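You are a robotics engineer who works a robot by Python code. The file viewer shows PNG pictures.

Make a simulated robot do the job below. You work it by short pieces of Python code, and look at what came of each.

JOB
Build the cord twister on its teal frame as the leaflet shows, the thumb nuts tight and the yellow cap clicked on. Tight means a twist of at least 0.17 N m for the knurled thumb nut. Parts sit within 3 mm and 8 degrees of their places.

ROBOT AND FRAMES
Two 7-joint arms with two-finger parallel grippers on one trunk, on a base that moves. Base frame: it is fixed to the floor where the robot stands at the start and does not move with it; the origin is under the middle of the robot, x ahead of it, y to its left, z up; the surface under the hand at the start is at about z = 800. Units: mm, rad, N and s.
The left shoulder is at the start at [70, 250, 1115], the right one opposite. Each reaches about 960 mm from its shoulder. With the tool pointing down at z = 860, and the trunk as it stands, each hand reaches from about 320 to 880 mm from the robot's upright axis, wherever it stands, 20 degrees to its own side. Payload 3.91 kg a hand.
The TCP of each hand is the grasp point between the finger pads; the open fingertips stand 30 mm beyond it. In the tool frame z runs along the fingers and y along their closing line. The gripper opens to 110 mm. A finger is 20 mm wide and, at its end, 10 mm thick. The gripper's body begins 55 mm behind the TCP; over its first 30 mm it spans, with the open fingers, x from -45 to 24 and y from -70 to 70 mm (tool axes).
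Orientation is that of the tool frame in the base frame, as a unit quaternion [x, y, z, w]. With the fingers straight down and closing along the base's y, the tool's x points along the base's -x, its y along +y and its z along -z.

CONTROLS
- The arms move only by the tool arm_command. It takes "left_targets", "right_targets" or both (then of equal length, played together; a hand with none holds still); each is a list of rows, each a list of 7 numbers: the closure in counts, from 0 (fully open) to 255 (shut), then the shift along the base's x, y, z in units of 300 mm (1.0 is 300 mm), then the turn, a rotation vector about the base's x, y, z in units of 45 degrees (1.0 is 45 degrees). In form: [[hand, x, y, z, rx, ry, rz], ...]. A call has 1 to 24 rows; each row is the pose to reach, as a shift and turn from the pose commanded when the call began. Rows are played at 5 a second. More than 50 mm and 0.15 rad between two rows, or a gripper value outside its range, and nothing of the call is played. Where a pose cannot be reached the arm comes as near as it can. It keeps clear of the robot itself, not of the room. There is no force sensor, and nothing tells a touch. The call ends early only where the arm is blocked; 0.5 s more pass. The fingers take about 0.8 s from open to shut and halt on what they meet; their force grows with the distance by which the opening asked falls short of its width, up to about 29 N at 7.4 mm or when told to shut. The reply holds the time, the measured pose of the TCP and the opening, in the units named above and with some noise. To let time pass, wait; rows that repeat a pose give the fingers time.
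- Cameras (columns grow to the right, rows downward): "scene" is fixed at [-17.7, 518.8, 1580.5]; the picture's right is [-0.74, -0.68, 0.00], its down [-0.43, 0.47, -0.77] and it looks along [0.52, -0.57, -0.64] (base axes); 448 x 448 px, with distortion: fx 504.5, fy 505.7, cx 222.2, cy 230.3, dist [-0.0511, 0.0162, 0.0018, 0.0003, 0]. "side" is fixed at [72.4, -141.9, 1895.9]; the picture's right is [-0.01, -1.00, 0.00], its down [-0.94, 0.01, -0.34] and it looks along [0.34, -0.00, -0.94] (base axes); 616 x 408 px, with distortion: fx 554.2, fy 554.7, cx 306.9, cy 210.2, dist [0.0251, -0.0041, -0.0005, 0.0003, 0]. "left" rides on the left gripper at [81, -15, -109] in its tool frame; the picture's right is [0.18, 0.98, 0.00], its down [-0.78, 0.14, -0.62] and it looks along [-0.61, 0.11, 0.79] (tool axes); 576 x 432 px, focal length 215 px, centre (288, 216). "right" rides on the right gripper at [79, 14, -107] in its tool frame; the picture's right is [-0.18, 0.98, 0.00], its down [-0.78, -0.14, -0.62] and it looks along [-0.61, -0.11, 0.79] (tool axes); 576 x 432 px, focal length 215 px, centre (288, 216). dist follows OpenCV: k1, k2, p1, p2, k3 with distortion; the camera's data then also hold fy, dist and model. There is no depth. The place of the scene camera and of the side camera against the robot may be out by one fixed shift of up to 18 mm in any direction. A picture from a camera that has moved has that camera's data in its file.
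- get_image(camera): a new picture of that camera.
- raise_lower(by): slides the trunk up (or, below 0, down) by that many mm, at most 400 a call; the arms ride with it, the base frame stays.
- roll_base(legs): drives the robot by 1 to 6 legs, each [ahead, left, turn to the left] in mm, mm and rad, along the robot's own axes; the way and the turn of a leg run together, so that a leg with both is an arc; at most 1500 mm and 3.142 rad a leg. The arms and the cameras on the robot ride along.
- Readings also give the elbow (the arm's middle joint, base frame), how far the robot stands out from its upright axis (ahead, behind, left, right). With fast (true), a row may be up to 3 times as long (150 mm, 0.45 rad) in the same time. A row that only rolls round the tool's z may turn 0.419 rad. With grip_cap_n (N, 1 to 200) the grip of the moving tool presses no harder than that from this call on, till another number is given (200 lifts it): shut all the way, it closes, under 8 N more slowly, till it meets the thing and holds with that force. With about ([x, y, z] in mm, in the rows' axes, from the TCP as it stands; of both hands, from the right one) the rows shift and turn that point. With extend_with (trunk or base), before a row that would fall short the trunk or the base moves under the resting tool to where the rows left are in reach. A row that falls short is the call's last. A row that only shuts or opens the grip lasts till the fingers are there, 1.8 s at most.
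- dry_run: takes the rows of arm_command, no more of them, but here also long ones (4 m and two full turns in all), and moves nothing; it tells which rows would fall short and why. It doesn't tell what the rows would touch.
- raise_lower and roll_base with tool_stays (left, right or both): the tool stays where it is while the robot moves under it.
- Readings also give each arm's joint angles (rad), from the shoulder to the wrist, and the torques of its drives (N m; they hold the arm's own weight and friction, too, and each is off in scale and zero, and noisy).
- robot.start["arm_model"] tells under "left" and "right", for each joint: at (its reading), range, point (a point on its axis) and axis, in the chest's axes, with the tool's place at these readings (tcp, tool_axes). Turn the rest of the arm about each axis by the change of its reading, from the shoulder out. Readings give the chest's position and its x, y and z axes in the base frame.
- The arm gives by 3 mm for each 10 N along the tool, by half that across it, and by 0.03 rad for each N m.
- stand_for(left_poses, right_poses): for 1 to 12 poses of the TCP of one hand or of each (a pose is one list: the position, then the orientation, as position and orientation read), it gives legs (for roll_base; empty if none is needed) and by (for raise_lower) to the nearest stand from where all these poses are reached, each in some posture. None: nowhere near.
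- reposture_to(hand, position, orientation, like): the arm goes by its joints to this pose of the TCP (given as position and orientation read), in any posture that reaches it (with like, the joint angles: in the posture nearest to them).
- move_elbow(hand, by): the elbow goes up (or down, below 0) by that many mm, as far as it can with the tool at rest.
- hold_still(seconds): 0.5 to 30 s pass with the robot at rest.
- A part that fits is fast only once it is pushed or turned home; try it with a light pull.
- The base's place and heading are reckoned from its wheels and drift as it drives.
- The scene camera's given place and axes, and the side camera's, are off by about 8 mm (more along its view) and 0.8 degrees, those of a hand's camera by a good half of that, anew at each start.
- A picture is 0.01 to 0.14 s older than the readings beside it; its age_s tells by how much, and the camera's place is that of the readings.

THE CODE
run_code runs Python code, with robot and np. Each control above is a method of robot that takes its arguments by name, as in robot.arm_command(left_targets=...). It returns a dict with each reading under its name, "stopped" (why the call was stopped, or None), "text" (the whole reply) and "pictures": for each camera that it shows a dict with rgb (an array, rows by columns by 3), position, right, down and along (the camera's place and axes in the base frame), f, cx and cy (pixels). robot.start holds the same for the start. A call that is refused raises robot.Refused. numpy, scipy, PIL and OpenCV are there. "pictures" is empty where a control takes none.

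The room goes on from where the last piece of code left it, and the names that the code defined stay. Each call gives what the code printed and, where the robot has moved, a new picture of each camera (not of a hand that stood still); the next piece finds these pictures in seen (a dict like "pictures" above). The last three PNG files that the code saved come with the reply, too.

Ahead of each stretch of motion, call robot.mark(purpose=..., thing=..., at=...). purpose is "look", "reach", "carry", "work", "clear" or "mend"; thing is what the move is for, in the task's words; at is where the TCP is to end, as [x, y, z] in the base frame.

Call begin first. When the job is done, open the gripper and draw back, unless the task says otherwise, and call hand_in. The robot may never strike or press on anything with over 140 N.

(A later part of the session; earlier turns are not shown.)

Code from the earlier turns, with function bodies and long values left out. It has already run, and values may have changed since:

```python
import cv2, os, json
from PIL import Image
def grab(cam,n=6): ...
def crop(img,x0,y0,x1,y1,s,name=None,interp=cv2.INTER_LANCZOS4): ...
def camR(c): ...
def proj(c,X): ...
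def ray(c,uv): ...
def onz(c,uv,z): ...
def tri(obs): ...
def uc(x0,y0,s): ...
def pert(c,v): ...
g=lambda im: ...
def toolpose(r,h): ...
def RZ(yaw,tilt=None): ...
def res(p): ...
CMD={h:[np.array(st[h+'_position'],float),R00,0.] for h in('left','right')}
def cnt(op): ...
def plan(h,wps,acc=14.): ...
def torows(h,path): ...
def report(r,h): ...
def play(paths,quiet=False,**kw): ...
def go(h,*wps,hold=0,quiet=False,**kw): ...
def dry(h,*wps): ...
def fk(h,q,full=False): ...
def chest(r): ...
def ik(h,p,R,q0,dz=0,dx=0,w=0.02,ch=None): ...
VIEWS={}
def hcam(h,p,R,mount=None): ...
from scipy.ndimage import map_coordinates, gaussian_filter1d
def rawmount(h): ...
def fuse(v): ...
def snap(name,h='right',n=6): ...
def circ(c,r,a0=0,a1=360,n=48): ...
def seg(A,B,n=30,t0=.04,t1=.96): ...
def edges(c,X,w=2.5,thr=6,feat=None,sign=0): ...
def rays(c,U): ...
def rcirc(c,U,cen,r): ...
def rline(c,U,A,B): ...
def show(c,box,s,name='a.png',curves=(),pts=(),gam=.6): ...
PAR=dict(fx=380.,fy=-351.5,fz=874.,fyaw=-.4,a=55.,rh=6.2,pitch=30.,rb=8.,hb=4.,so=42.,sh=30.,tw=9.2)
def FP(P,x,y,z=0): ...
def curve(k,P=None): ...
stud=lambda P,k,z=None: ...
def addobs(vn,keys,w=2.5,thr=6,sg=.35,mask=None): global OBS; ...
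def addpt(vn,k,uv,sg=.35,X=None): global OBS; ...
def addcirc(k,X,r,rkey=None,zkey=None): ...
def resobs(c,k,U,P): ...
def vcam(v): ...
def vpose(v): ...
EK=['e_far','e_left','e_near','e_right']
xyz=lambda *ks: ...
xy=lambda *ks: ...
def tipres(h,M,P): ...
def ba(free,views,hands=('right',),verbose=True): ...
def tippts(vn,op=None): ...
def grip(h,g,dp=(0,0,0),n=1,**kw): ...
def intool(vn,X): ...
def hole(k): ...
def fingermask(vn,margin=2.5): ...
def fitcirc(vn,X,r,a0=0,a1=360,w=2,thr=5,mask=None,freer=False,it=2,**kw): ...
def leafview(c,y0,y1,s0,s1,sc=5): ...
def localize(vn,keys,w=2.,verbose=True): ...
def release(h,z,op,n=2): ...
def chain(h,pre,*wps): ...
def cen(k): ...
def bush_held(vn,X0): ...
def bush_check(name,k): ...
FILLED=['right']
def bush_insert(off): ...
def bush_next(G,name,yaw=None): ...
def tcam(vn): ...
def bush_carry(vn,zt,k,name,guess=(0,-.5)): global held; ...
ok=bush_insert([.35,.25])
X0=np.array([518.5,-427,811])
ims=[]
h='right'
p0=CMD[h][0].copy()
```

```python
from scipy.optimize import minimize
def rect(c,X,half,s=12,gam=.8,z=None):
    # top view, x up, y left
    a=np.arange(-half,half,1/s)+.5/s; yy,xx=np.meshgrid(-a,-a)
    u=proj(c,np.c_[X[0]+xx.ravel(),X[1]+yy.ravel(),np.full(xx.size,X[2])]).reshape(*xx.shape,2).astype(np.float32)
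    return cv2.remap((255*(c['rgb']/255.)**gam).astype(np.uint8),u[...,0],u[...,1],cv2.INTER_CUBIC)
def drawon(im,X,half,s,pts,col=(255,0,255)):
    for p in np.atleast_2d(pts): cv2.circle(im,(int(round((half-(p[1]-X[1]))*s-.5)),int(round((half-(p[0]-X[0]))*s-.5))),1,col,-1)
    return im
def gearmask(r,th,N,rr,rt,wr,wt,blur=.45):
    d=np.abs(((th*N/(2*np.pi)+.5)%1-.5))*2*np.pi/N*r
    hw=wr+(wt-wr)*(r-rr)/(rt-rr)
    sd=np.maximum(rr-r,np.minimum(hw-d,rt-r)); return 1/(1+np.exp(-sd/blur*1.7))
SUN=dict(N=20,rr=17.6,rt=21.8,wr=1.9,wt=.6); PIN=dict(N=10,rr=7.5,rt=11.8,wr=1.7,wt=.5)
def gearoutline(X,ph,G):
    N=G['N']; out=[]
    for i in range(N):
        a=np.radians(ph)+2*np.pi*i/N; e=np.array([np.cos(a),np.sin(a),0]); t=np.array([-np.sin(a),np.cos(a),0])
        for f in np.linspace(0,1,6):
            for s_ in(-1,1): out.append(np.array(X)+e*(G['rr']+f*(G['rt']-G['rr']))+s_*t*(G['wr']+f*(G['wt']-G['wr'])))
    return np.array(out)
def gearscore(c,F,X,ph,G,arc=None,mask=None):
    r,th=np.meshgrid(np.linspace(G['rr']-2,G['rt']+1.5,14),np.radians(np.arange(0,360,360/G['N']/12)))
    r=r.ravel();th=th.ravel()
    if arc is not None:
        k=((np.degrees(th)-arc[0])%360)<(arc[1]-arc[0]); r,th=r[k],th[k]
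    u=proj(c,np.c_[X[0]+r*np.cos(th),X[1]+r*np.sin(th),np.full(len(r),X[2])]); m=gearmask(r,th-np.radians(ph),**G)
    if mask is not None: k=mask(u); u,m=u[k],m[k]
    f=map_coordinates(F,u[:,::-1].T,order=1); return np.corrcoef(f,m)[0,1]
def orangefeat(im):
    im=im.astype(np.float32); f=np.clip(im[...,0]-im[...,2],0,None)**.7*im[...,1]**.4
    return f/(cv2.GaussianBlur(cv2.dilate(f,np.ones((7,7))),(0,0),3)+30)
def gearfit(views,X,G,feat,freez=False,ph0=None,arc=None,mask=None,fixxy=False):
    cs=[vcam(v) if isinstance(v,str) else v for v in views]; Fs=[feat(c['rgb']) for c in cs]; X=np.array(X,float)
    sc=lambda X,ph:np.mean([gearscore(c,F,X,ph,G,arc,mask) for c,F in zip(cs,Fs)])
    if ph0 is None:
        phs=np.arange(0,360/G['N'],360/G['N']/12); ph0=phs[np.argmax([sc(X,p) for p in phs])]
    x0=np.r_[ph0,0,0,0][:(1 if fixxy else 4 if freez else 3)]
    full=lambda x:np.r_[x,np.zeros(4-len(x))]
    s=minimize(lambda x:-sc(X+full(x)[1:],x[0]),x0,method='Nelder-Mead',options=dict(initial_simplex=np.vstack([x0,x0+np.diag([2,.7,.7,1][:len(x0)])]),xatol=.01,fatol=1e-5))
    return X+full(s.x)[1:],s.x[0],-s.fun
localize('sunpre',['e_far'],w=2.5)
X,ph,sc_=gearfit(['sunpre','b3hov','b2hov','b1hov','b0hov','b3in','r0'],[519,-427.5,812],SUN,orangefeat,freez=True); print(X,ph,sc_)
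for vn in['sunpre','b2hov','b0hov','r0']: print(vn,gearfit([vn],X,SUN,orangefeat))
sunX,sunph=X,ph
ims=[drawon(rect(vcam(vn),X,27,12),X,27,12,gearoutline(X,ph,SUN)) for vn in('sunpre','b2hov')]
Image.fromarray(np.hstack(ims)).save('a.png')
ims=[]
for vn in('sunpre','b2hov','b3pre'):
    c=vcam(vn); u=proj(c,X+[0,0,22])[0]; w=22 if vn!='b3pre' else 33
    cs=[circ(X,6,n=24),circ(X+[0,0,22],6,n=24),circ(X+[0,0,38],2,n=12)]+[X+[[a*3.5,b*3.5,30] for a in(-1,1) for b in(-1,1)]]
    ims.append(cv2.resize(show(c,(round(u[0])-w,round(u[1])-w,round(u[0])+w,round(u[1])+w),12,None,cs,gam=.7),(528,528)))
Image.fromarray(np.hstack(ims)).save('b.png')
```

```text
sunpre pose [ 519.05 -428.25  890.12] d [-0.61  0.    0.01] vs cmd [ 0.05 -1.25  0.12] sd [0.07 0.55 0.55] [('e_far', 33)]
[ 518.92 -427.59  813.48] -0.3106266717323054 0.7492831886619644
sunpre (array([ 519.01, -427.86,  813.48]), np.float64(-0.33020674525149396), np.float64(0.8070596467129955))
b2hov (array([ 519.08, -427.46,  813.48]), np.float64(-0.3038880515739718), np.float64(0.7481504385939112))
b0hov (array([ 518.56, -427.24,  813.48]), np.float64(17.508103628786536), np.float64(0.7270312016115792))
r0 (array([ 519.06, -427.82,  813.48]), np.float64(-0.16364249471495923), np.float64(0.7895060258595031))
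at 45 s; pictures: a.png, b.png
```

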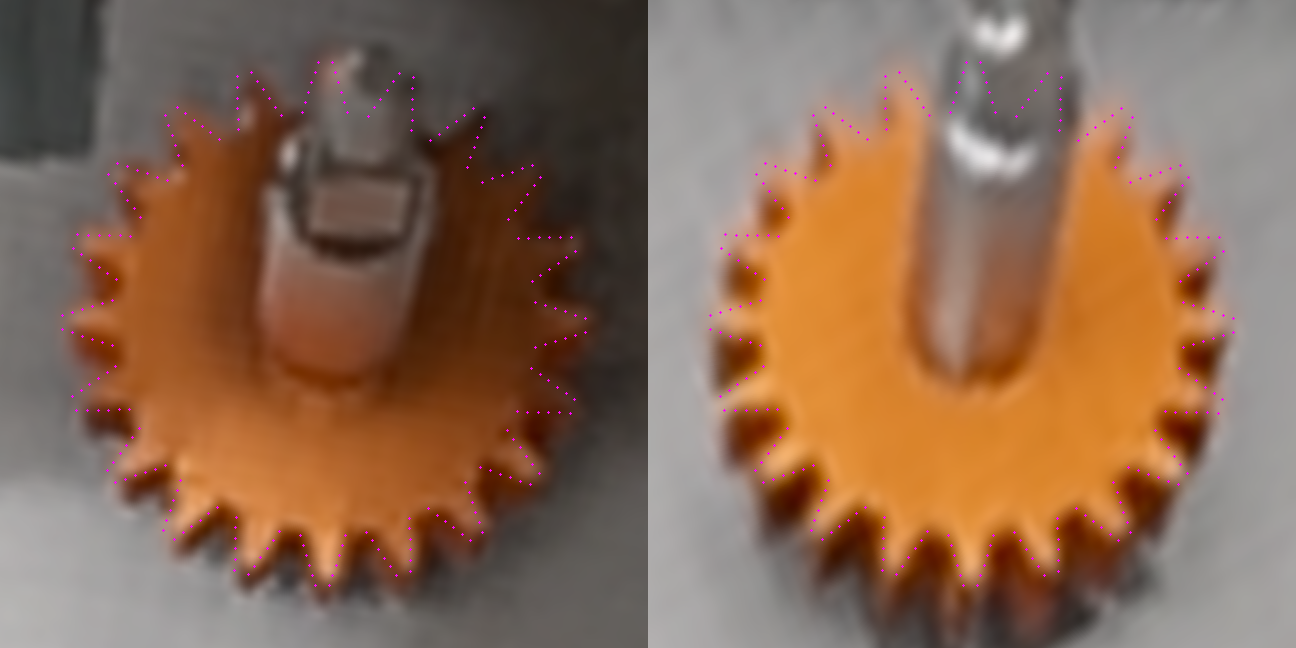

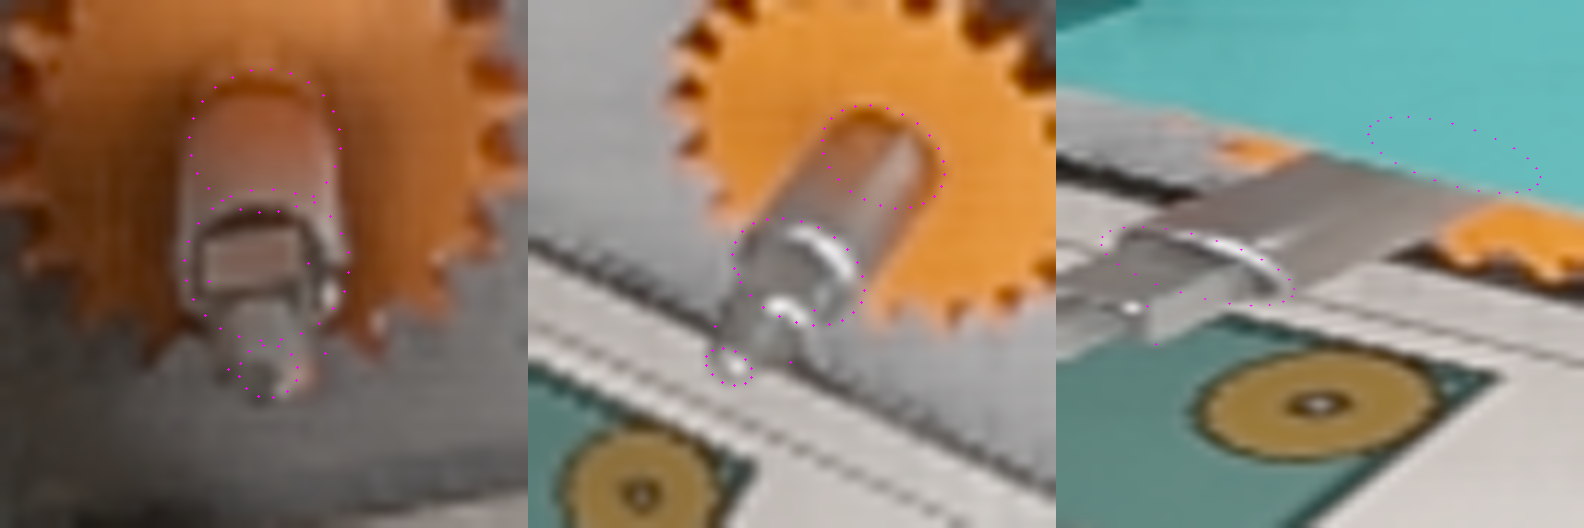

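```python
go(h,dict(p=[518.9,-427.0,848.8],g=cnt(24),v=16))
snap('sunat')
Xs,ph,sc_=gearfit(['sunat'],sunX,SUN,orangefeat,ph0=sunph,mask=fingermask('sunat',1)); print(Xs,ph,sc_,intool('sunat',Xs))
show(vcam('sunat'),(245,135,335,235),11,'a.png',[gearoutline(Xs,ph,SUN),tippts('sunat')],gam=.7)
ims=[]
for vn,w in(('b3at',40),('b3pre',28)):
    c=vcam(vn); X=FP(PAR,0,0,0); u=proj(c,X+[0,0,6])[0]
    cs=[circ(X,8.5),circ(X+[0,0,5],8.5),circ(X+[0,0,5],2.75,n=24),circ(X+[0,0,13],2.75,n=24),circ(X+[0,0,15],1.5,n=16)]
    ims.append(cv2.resize(show(c,(max(0,round(u[0])-w),round(u[1])-w,max(0,round(u[0])-w)+2*w,round(u[1])+w),10,None,cs,gam=.7),(700,700)))
Image.fromarray(np.hstack(ims)).save('b.png')
```

```text
r t 46.7 pos [ 518.5 -426.8  848.3] err [-0.4  0.2 -0.5] rot err [0.23 0.11 0.11] open 23.7 stop None
[ 518.04 -428.58  813.48] -3.7850435657699064 0.6583819410682284 [ 0.9  -1.63 34.88]
at 47 s; pictures: scene, right, side, a.png, b.png
```

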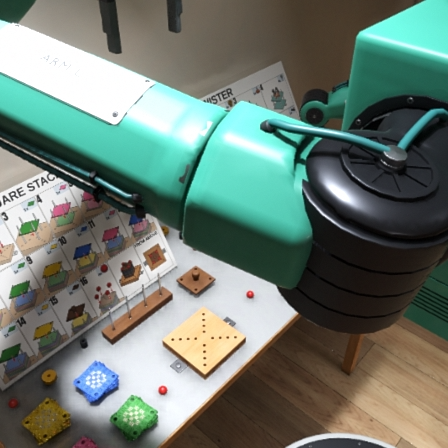

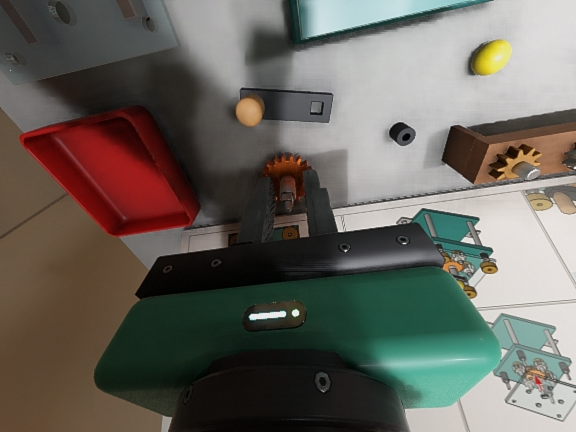

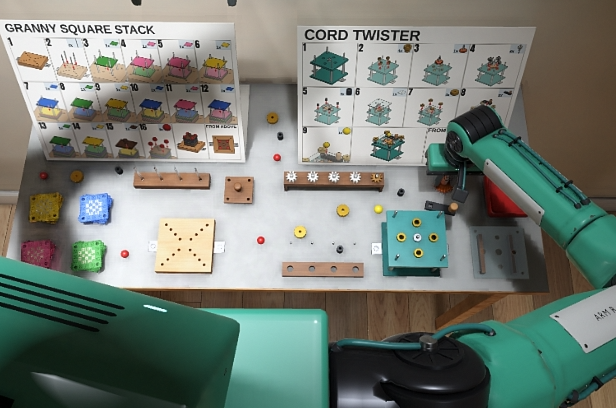

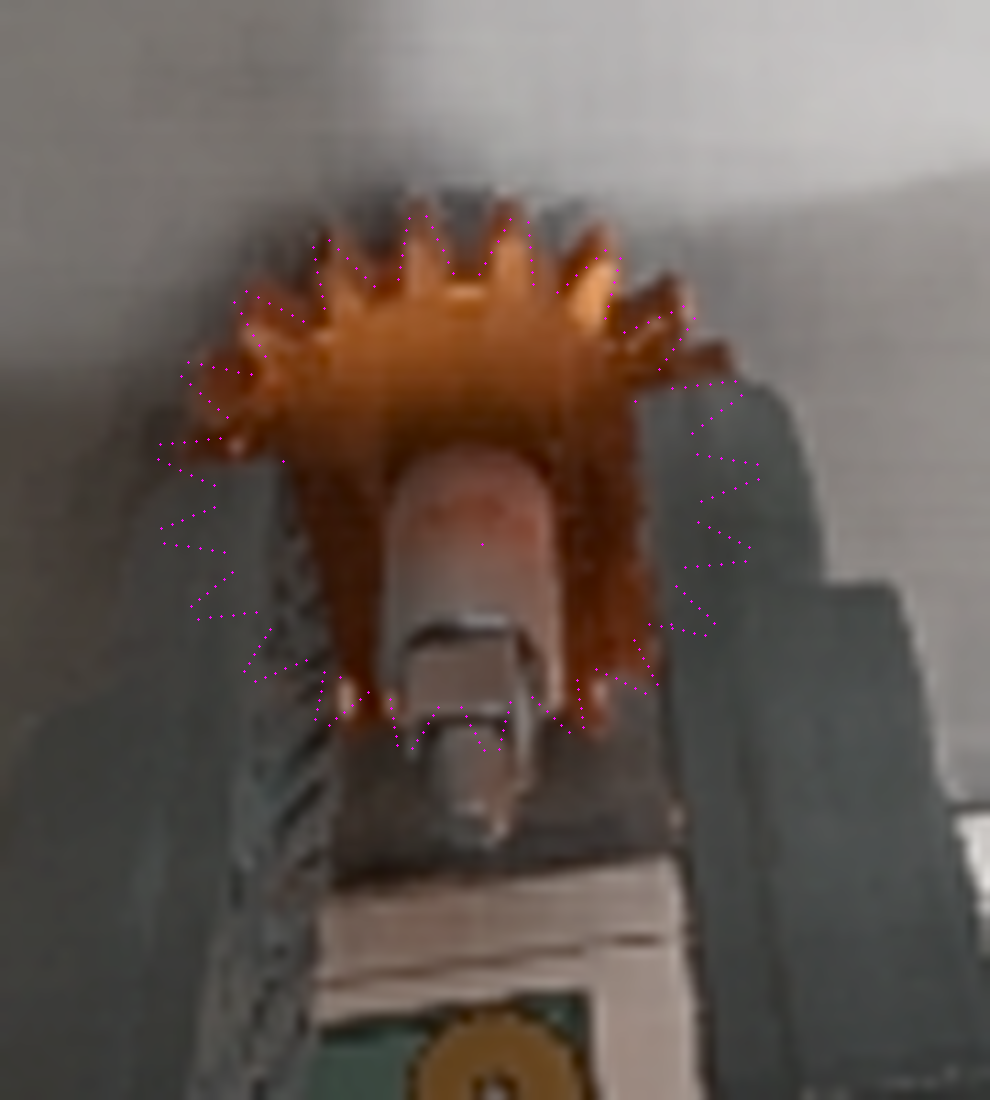

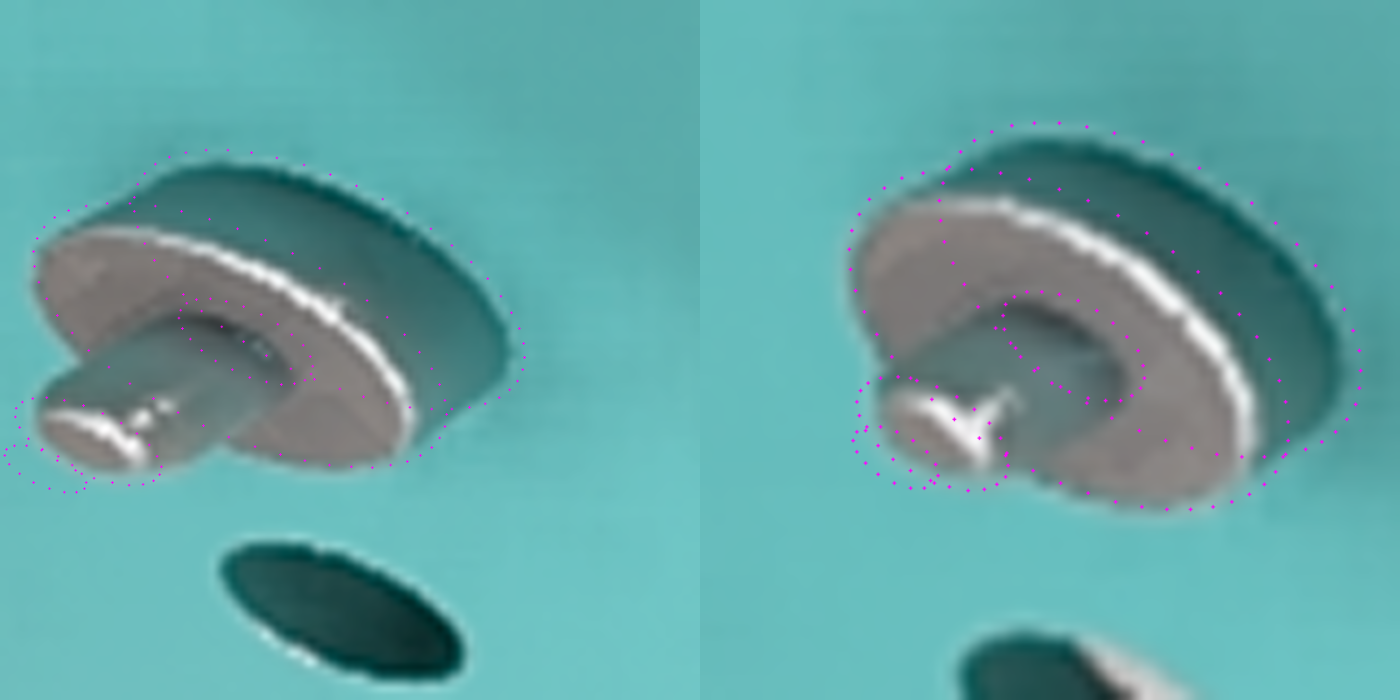

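```python
grip('right',255,dp=(0,-.2,0),n=3); snap('sunheld0')
held=np.array([-.2,-.3,35.1]); R=CMD[h][1]; p0=CMD[h][0].copy()
tgt=FP(PAR,0,0,12.7+4+6)-R.apply(held); print(tgt)
robot.mark(purpose='carry',thing='orange gear',at=(tgt-[0,0,11]).round(1).tolist())
go(h,dict(p=p0+[0,0,18],v=14,r=3),dict(p=[p0[0],p0[1],970],r=40),dict(p=[tgt[0],tgt[1],964],r=20),dict(p=tgt,v=18))
snap('sunhov')
p,R=localize('sunhov',['e_far','e_left','s_right','s_left','s_near'])
Xg=p+R.apply(held)
Xs,ph,sc_=gearfit(['sunhov'],Xg,SUN,orangefeat,ph0=0,mask=fingermask('sunhov',1)); print(Xg,Xs,ph,sc_,FP(PAR,0,0,0))
show(vcam('sunhov'),(200,90,380,240),7,'a.png',[gearoutline(Xg,0,SUN),circ(Xg,6),circ(Xg+[0,0,22],6)]+[curve(k) for k in EK+['s_left','s_right','s_near']],gam=.7)
```

```text
r t 47.7 pos [ 518.9 -426.9  848. ] err [ 0.   0.3 -0.8] rot err [0.23 0.11 0.11] open 10.5 stop None
[ 379.44 -351.17  933.16]
r t 50.2 pos [ 378.1 -351.   932.1] err [-1.34  0.17 -1.06] rot err [0.23 0.23 0.11] open 10.5 stop None
sunhov pose [ 377.98 -350.82  932.69] d [-0.61  0.57 -0.44] vs cmd [-1.46  0.35 -0.47] sd [0.16 0.09 0.28] [('e_far', 11), ('e_left', 49), ('s_right', 28), ('s_left', 45), ('s_near', 47)]
[ 378.12 -350.97  897.59] [ 376.33 -352.1   897.59] -5.239972264544752 0.5415049003428446 [ 379.64 -351.47  875.36]
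at 50 s; pictures: scene, right, side, a.png
```

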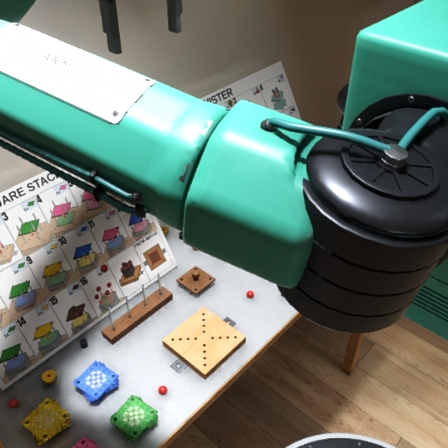

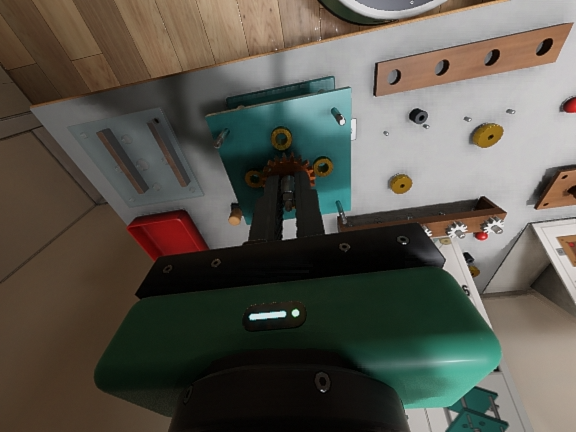

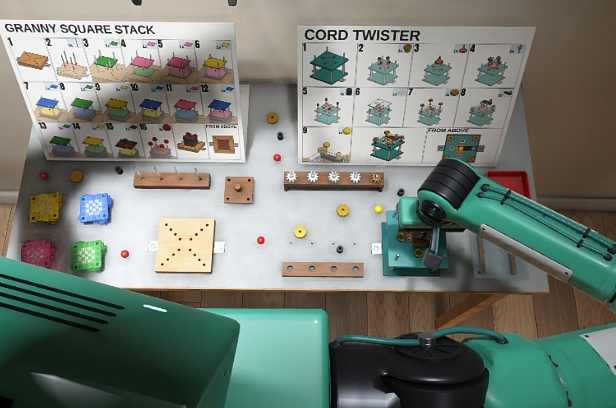

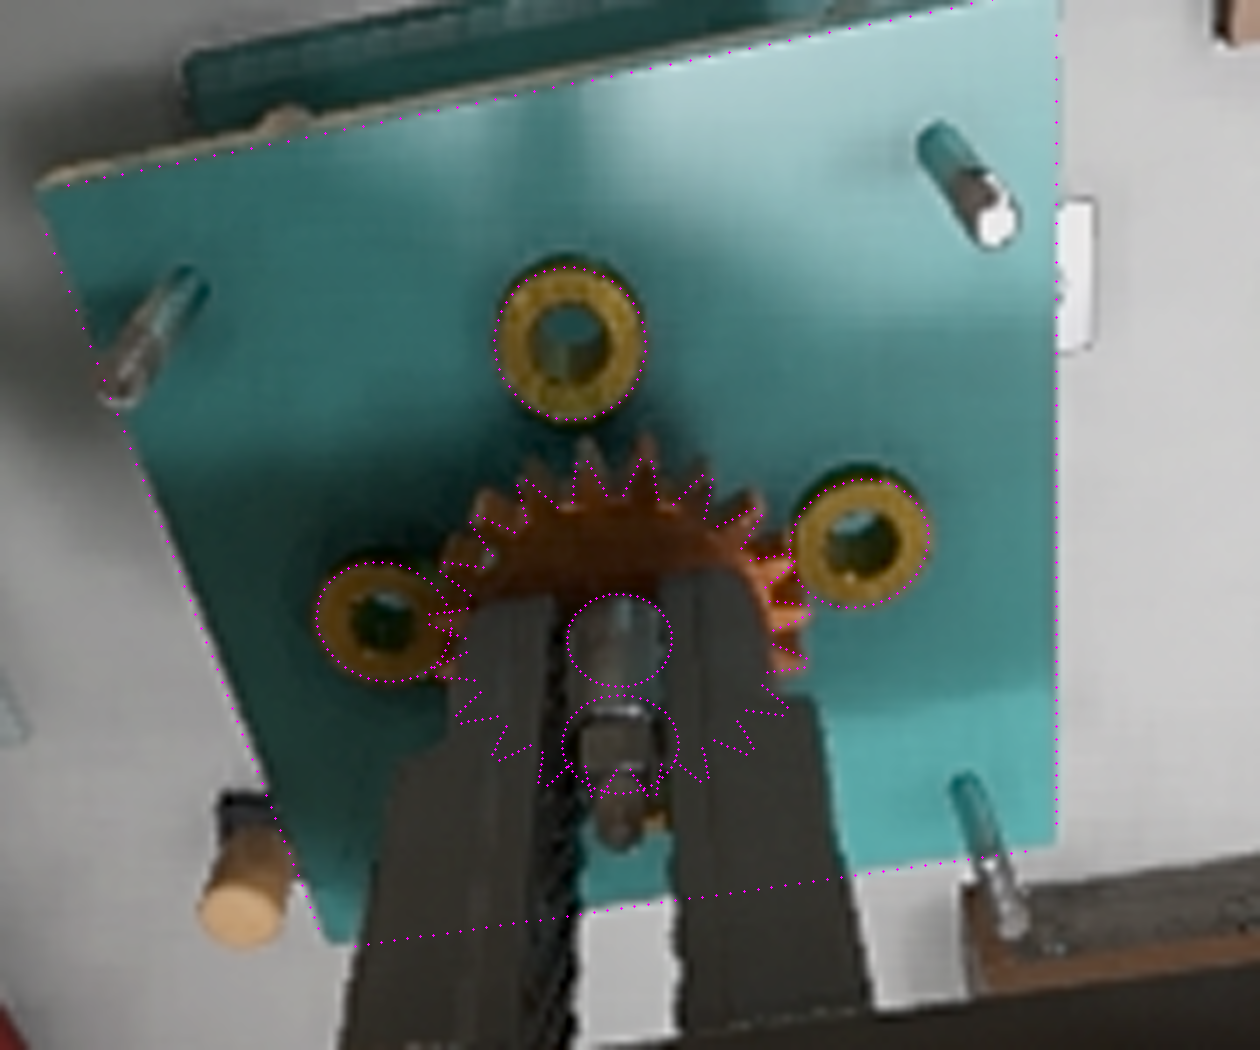

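```python
c0=CMD[h][0]+[1.45,-.5,0]
r=go(h,dict(p=[c0[0],c0[1],931.5],v=5,r=1),dict(p=[c0[0],c0[1],919.5],v=4)); print(r['right_joint torques'])
snap('sunin')
p,R=localize('sunin',['e_far','e_left','e_near','s_left','s_near'])
Xg=p+R.apply(held); print(Xg,Xg[2]-PAR['fz'])
show(vcam('sunin'),(200,90,380,240),7,'a.png',[gearoutline(Xg,0,SUN),circ(Xg,6),circ(Xg+[0,0,22],6)]+[curve(k) for k in EK+['s_left','s_right','s_near']],gam=.7)
```

```text
r t 51.2 pos [ 380.7 -351.9  924.5] err [-0.19 -0.23  5.  ] rot err [0.23 0.23 0.11] open 10.5 stop None
[10.74, 10.69, 2.91, -0.37, -0.53, 0.27, 0.27]
sunin pose [ 379.63 -351.45  924.12] d [-1.06 -0.    0.48] vs cmd [-1.26  0.22  4.62] sd [0.1  0.1  0.25] [('e_far', 11), ('e_left', 49), ('e_near', 45), ('s_left', 39), ('s_near', 48)]
[ 379.73 -351.61  889.02] 13.657297927639206
at 51 s; pictures: scene, right, side, a.png
```

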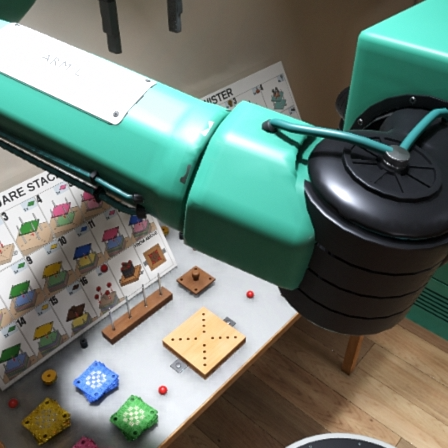

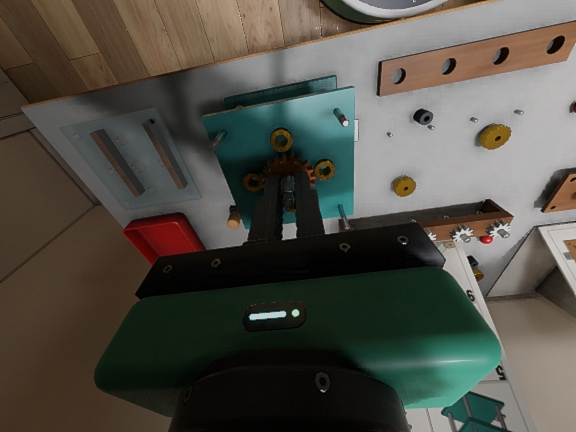

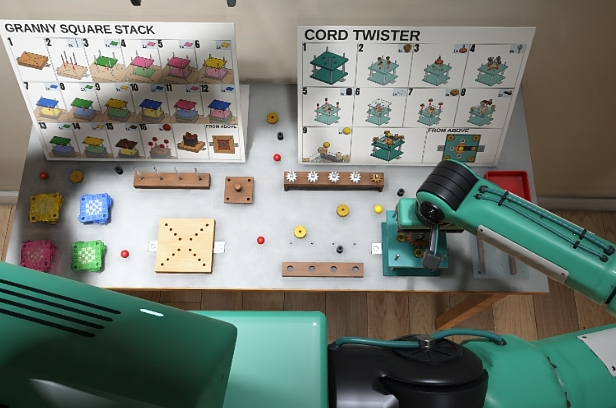

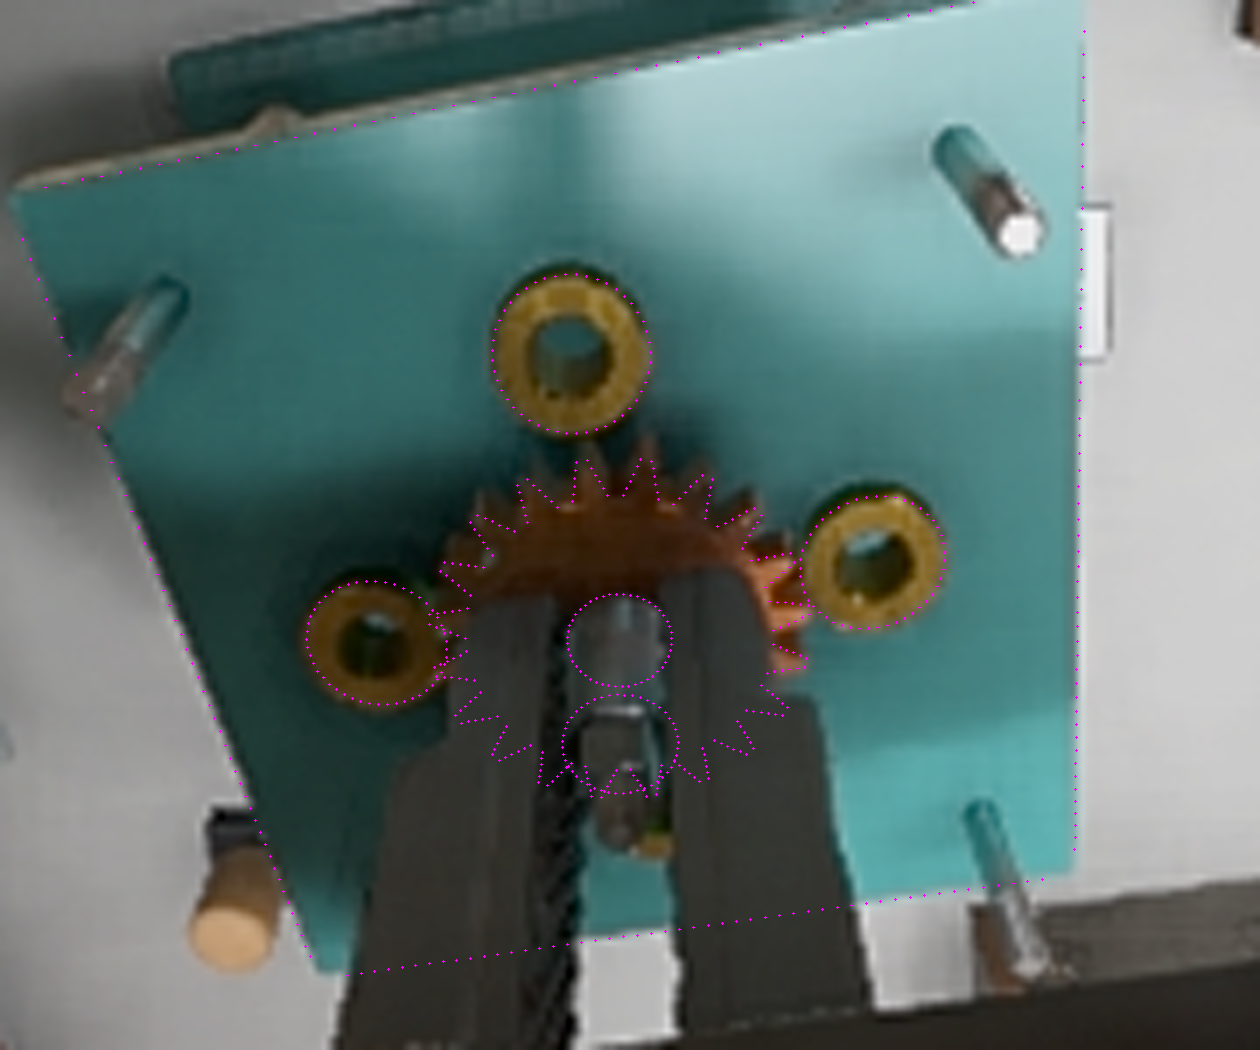

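```python
def whitefeat(im):
    im=im.astype(np.float32); return np.clip(im[...,2]-.45*im[...,0],0,None)
PINS={}
for k,y,vs in(('p4',-241.5,['r0','sunpre','b1at']),('p3',-198.4,['r0','b0at','sunhov']),('p2',-155.5,['r0','b0at','sunhov','sunin']),('p1',-112.4,['r0','sunhov','sunin'])):
    X,ph,sc_=gearfit(vs,[517.8,y,845],PIN,whitefeat,freez=True); print(k,X,ph,sc_); PINS[k]=(X,ph)
ims=[]
for k,vn in(('p4','sunpre'),('p4','b1at'),('p3','b0at'),('p2','b0at')):
    X,ph=PINS[k]; c=vcam(vn); u=proj(c,X-[0,0,15])[0]; w=42
    x0=min(max(0,round(u[0])-w),576-2*w)
    ims.append(show(c,(x0,round(u[1])-w,x0+2*w,round(u[1])+w),8,None,[gearoutline(X,ph,PIN),seg(X+[0,0,15],X-[0,0,50],14,0,1)],gam=.7))
Image.fromarray(np.vstack([np.hstack(ims[:2]),np.hstack(ims[2:])])).save('a.png')
crop(g(VIEWS['b0at']['rgb']),0,190,170,310,8,'b.png')
```

```text
p4 [ 517.49 -241.24  845.92] 17.951506853695317 0.7108718353425095
p3 [ 517.13 -198.36  845.83] 17.891851453493523 0.588979230020544
p2 [ 517.72 -155.53  845.78] 17.206538419466042 0.7194723234676645
p1 [ 518.35 -112.13  845.47] 17.372519082573213 0.6093105944667201
at 51 s; pictures: a.png, b.png
```

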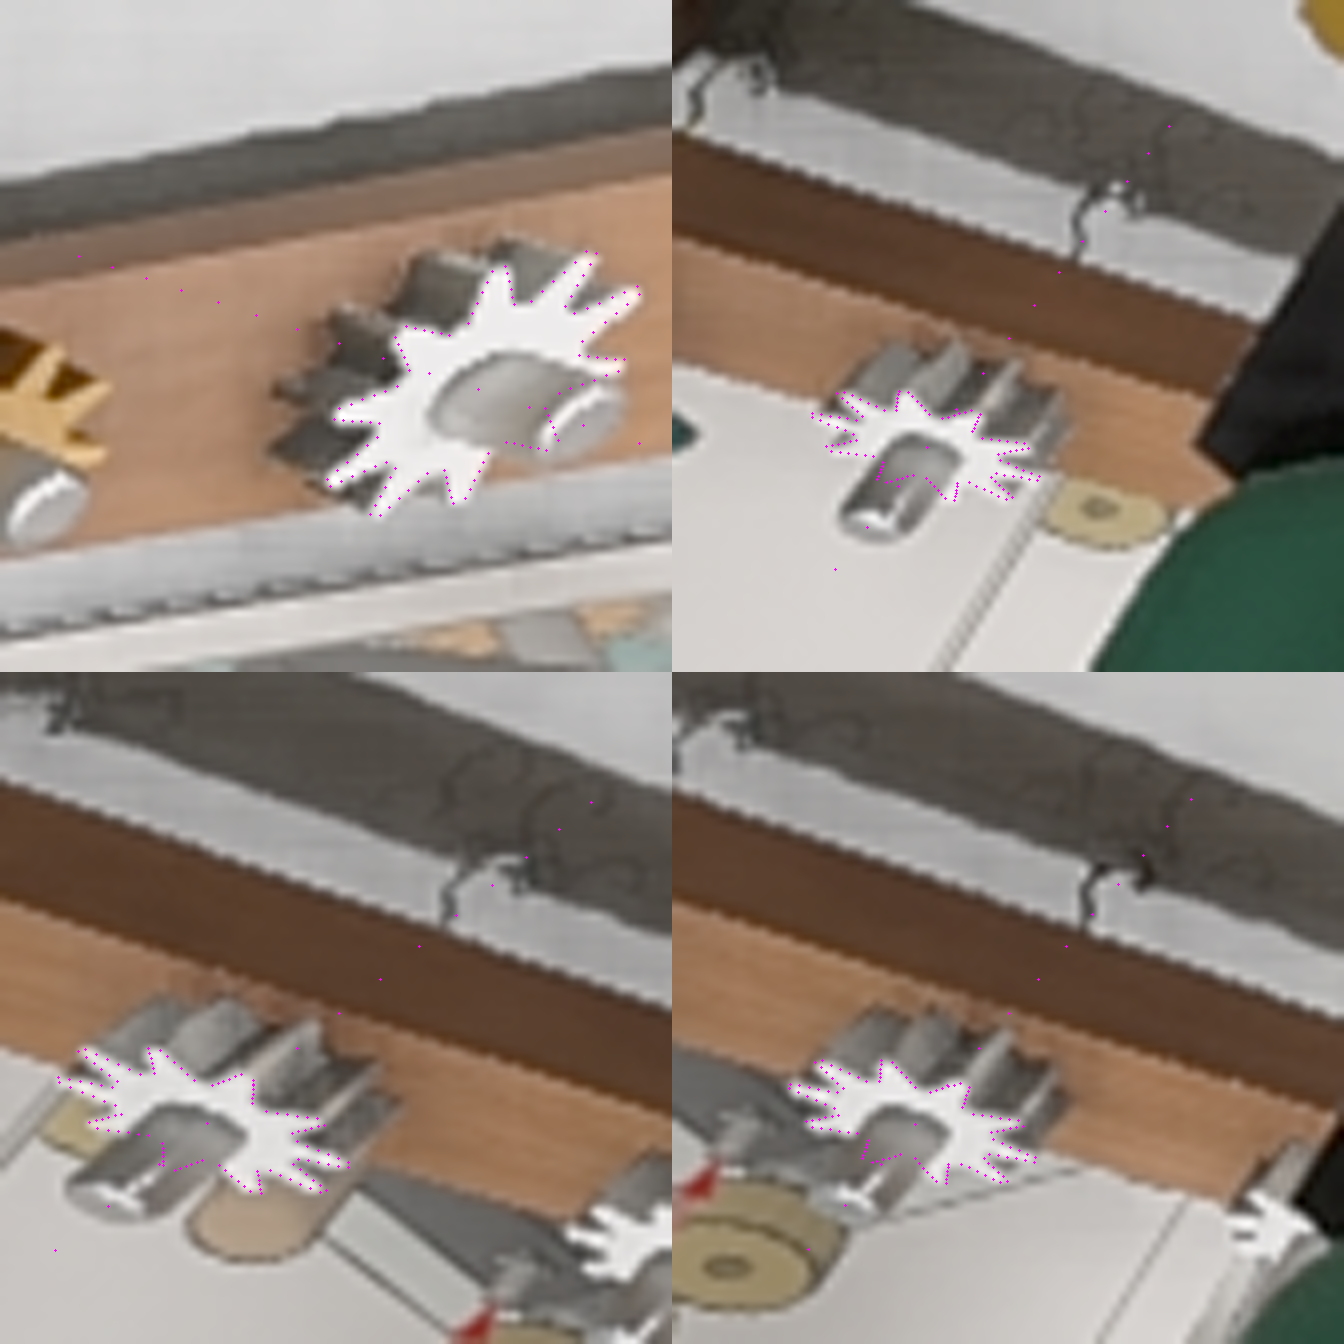

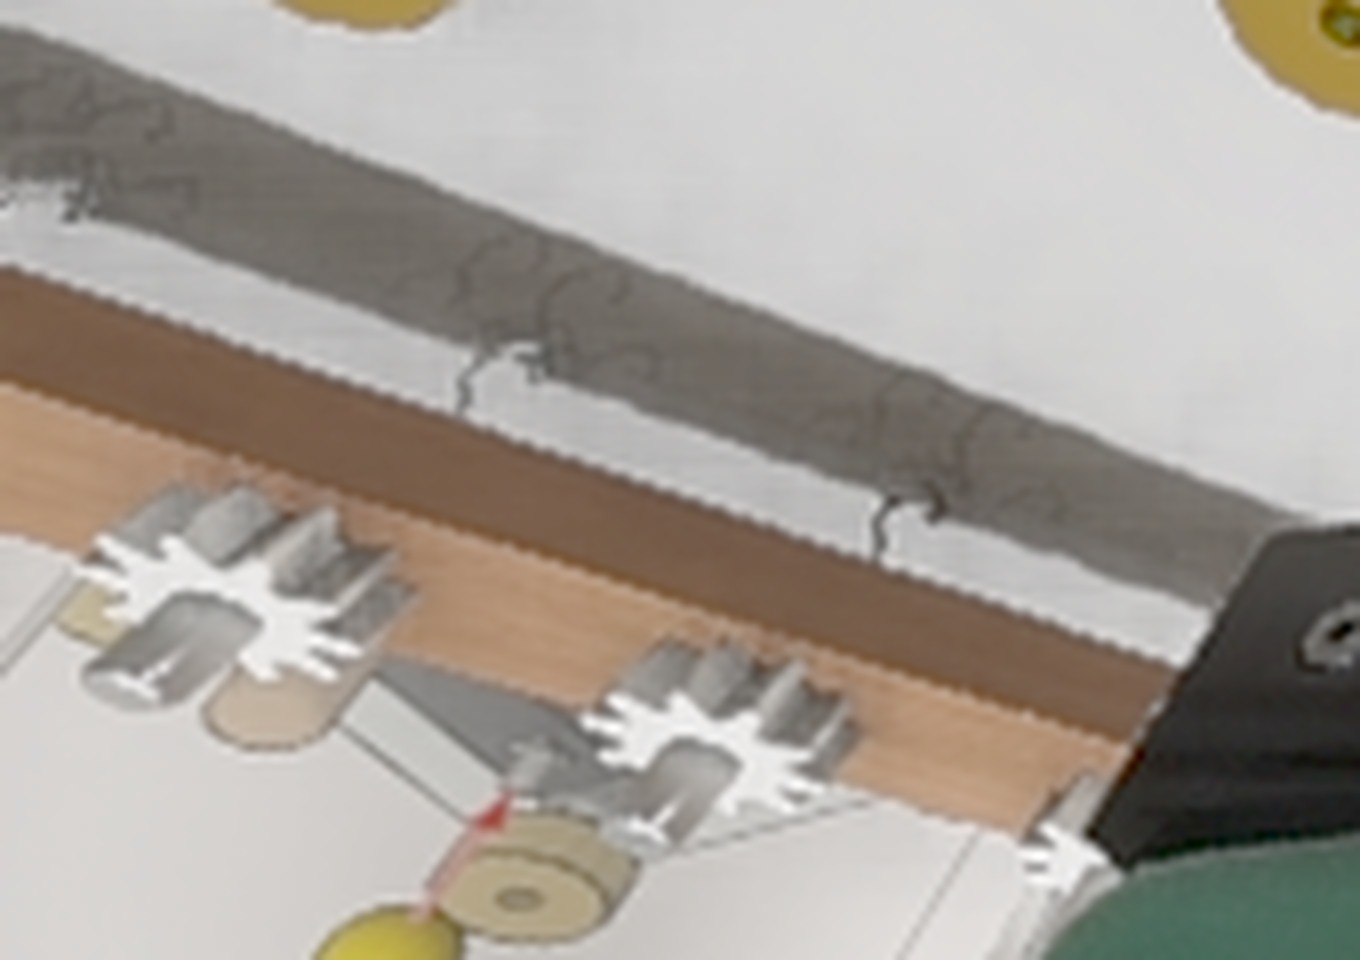

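```python
p0=CMD[h][0].copy()
robot.mark(purpose='clear',thing='orange gear',at=[round(p0[0],1),round(p0[1],1),924])
play({h:release(h,924.2,22,1)},quiet=True)
G=np.array([517.3,-241.4,879.3])
robot.mark(purpose='reach',thing='white hook gear',at=G.round(1).tolist())
go(h,dict(p=[p0[0],p0[1],950],v=25,r=3),dict(p=[p0[0],p0[1],978],r=14),dict(p=[G[0],G[1],955],r=40),dict(p=G+[0,0,20],r=3),dict(p=G,v=10))
snap('p4at')
X,ph=PINS['p4']; print(intool('p4at',X))
show(vcam('p4at'),(250,150,330,220),14,'a.png',[gearoutline(X,ph,PIN),tippts('p4at'),circ(X+[0,0,10],3.4)],gam=.7)
Image.fromarray(g(leafview(vcam('p4at'),0,420,0,290,3.5))).save('b.png')
```

```text
r t 54.6 pos [ 517.1 -242.   879. ] err [-0.2 -0.6 -0.3] rot err [-0.11  0.    0.  ] open 21.4 stop None
[ 0.15  1.11 33.13]
at 55 s; pictures: scene, right, side, a.png, b.png
```

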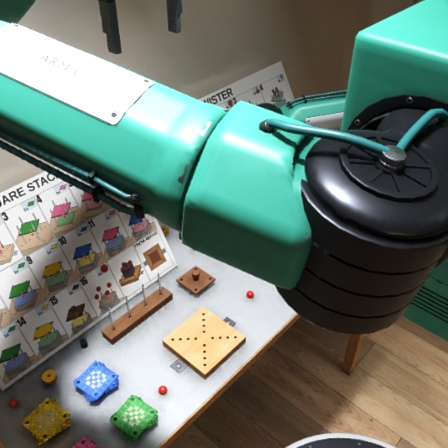

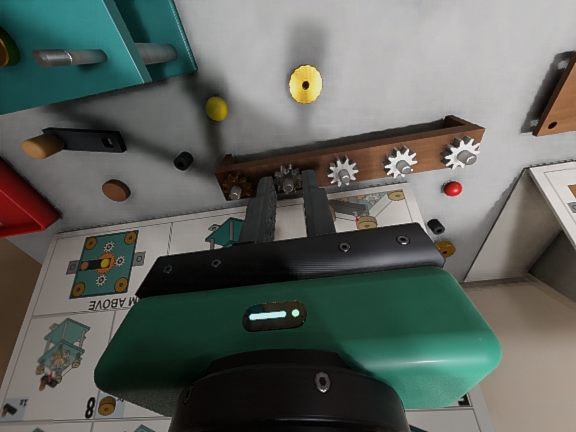

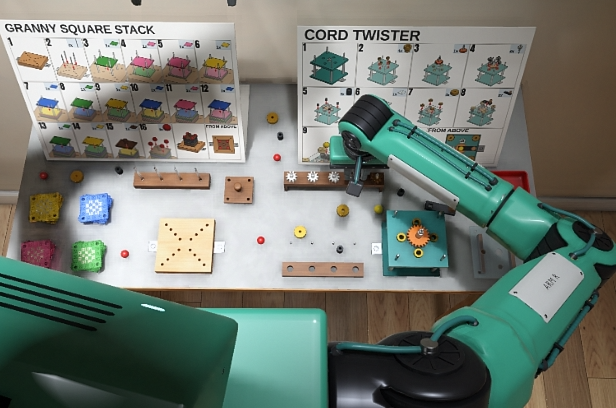

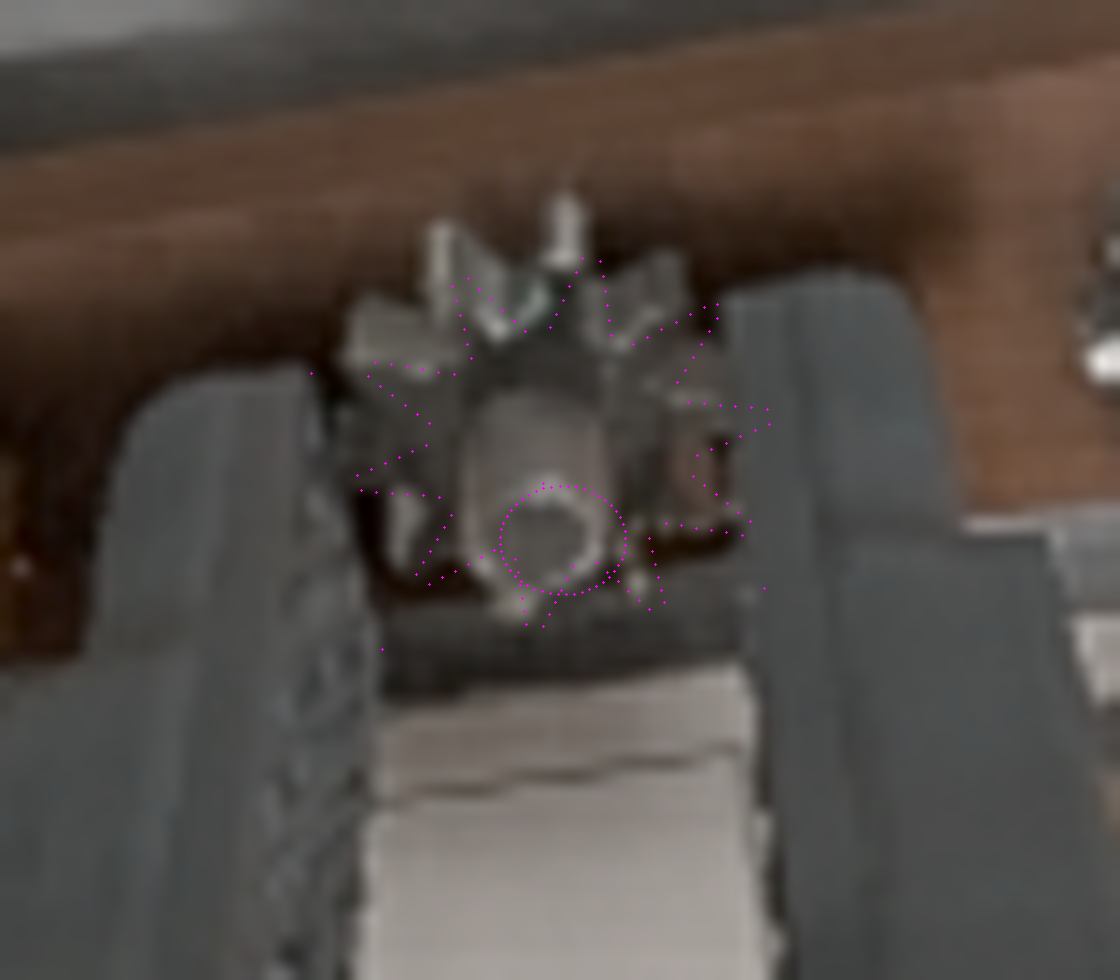

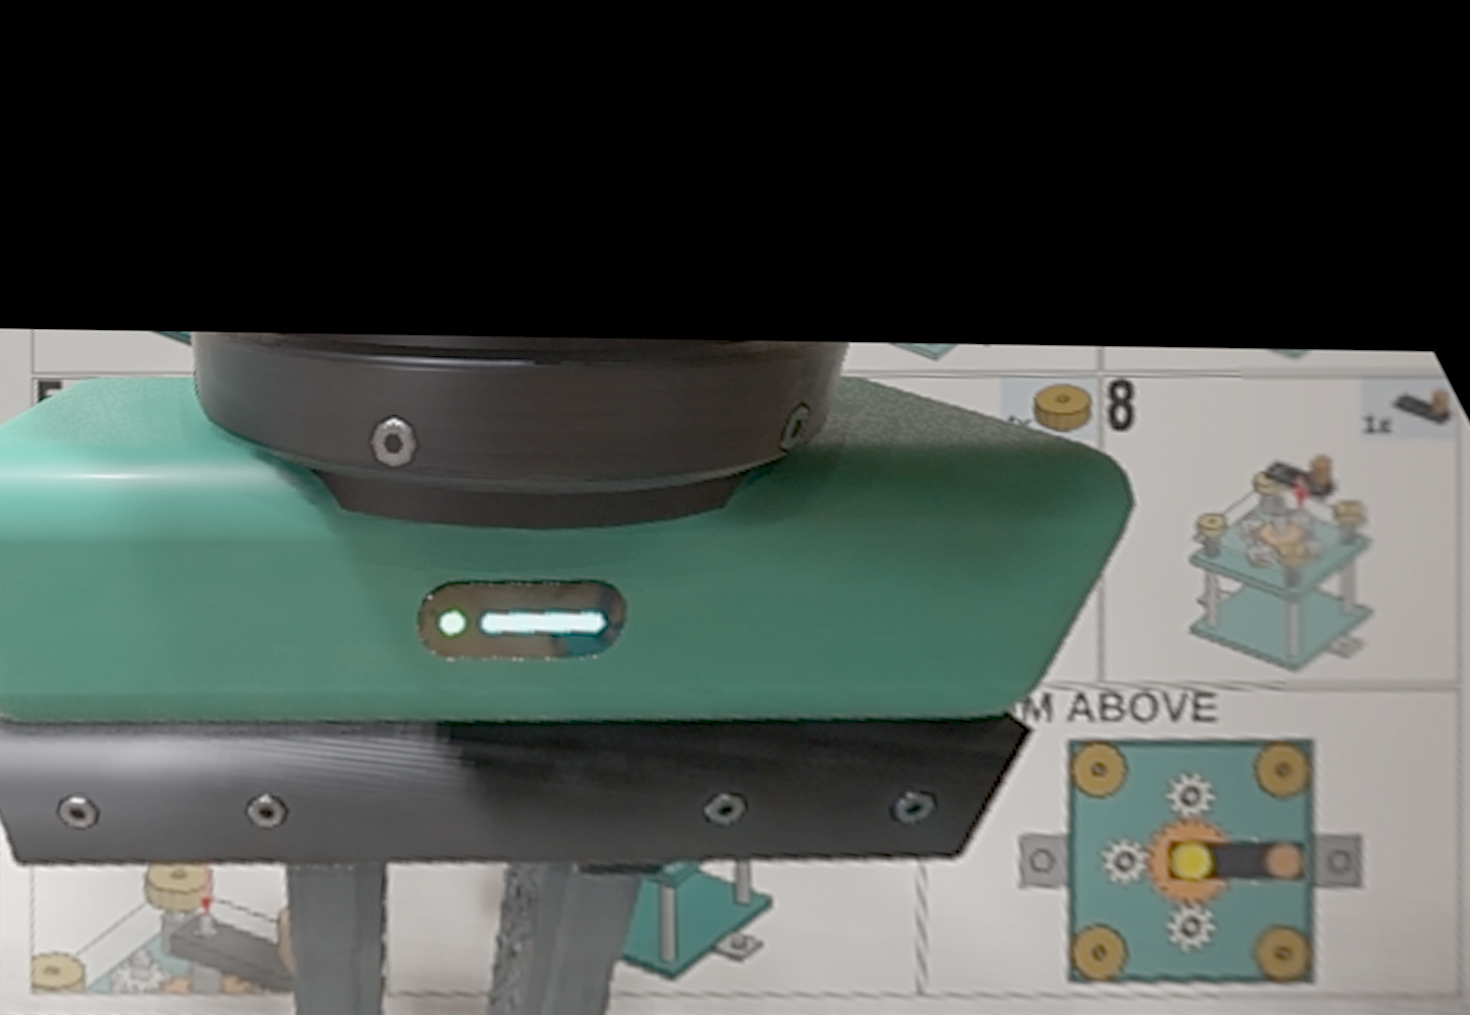

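```python
q=uc(250,150,14); t=onz(tcam('p4at'),q(540,537),23.4); print('stub top',t)
print(gearfit([tcam('p4at')],[0,0,33.4],PIN,whitefeat,ph0=18,mask=fingermask('p4at',1)))
for k in('p3','p2','p1'): print(k,gearfit(['p4at'],PINS[k][0],PIN,whitefeat),PINS[k][0])
```

```text
stub top [ 0.46 -0.09 23.4 ]
(array([ 3.82, -0.48, 33.4 ]), np.float64(22.8157080299253), np.float64(0.5506131449377064))
p3 (array([ 517.42, -199.64,  845.83]), np.float64(17.5654883796145), np.float64(0.865456956137075)) [ 517.13 -198.36  845.83]
p2 (array([ 517.83, -156.75,  845.78]), np.float64(17.47158246833019), np.float64(0.8463785388765579)) [ 517.72 -155.53  845.78]
p1 (array([ 518.43, -113.47,  845.47]), np.float64(17.670680836231675), np.float64(0.6836823831767702)) [ 518.35 -112.13  845.47]
at 55 s; pictures: none, as the robot has not moved
```

```python
def pin_carry(k,yaw,name,zt=992,bias=(0,0),via=None):
    global tgt
    h='right'; p0=CMD[h][0].copy(); R=RZ(yaw)
    tgt=hole(k)+[bias[0],bias[1],5+3.5+40]-R.apply(held)
    robot.mark(purpose='carry',thing='white hook gear',at=(tgt-[0,0,35]).round(1).tolist())
    w=[dict(p=p0+[0,0,40],v=14,r=3),dict(p=[p0[0],p0[1],zt-25],r=40)]
    if via is not None: w.append(dict(p=[via[0],via[1],zt],R=RZ(yaw*.7),r=40))
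    w+=[dict(p=[tgt[0],tgt[1],zt],R=R,r=20),dict(p=tgt,v=18)]
    go(h,*w); snap(name)
held=np.array([.4,-.3,33.4])
grip('right',255,n=1); snap('p4held0')
pin_carry('far',0,'p4hov',zt=998,bias=(.7,.2))
p,R=localize('p4hov',['e_far','e_left','e_near','e_right','s_left','s_right','s_near'])
Xg=p+R.apply(held); print(Xg,hole('far')-Xg)
a=show(vcam('p4hov'),(200,60,380,240),7,'a.png',[gearoutline(Xg,18,PIN),circ(Xg+[0,0,10],3.4),seg(Xg,Xg-[0,0,40],9,0,1)]+[curve(k) for k in EK+['s_left','s_right','s_near','s_far']],gam=.7)
a=show(tcam('p4held0'),(265,150,315,210),12,None);b=show(tcam('p4hov'),(265,150,315,210),12,None); Image.fromarray(np.hstack([a,b])).save('b.png')
```

```text
r t 55.2 pos [ 516.7 -242.3  879.4] err [-0.6 -0.9  0.1] rot err [0. 0. 0.] open 6.4 stop None
r t 57.9 pos [ 410.3 -352.9  957.9] err [-0.45 -1.71  0.64] rot err [0. 0. 0.] open 6.4 stop None
p4hov pose [ 410.76 -351.46  957.63] d [-0.21  0.89 -0.07] vs cmd [ 0.01 -0.27  0.37] sd [0.09 0.1  0.2 ] [('e_far', 24), ('e_left', 49), ('e_near', 50), ('e_right', 46), ('s_left', 48), ('s_right', 38), ('s_near', 48)]
[ 410.36 -351.76  924.23] [ -0.72   0.06 -48.87]
at 58 s; pictures: scene, right, side, a.png, b.png
```

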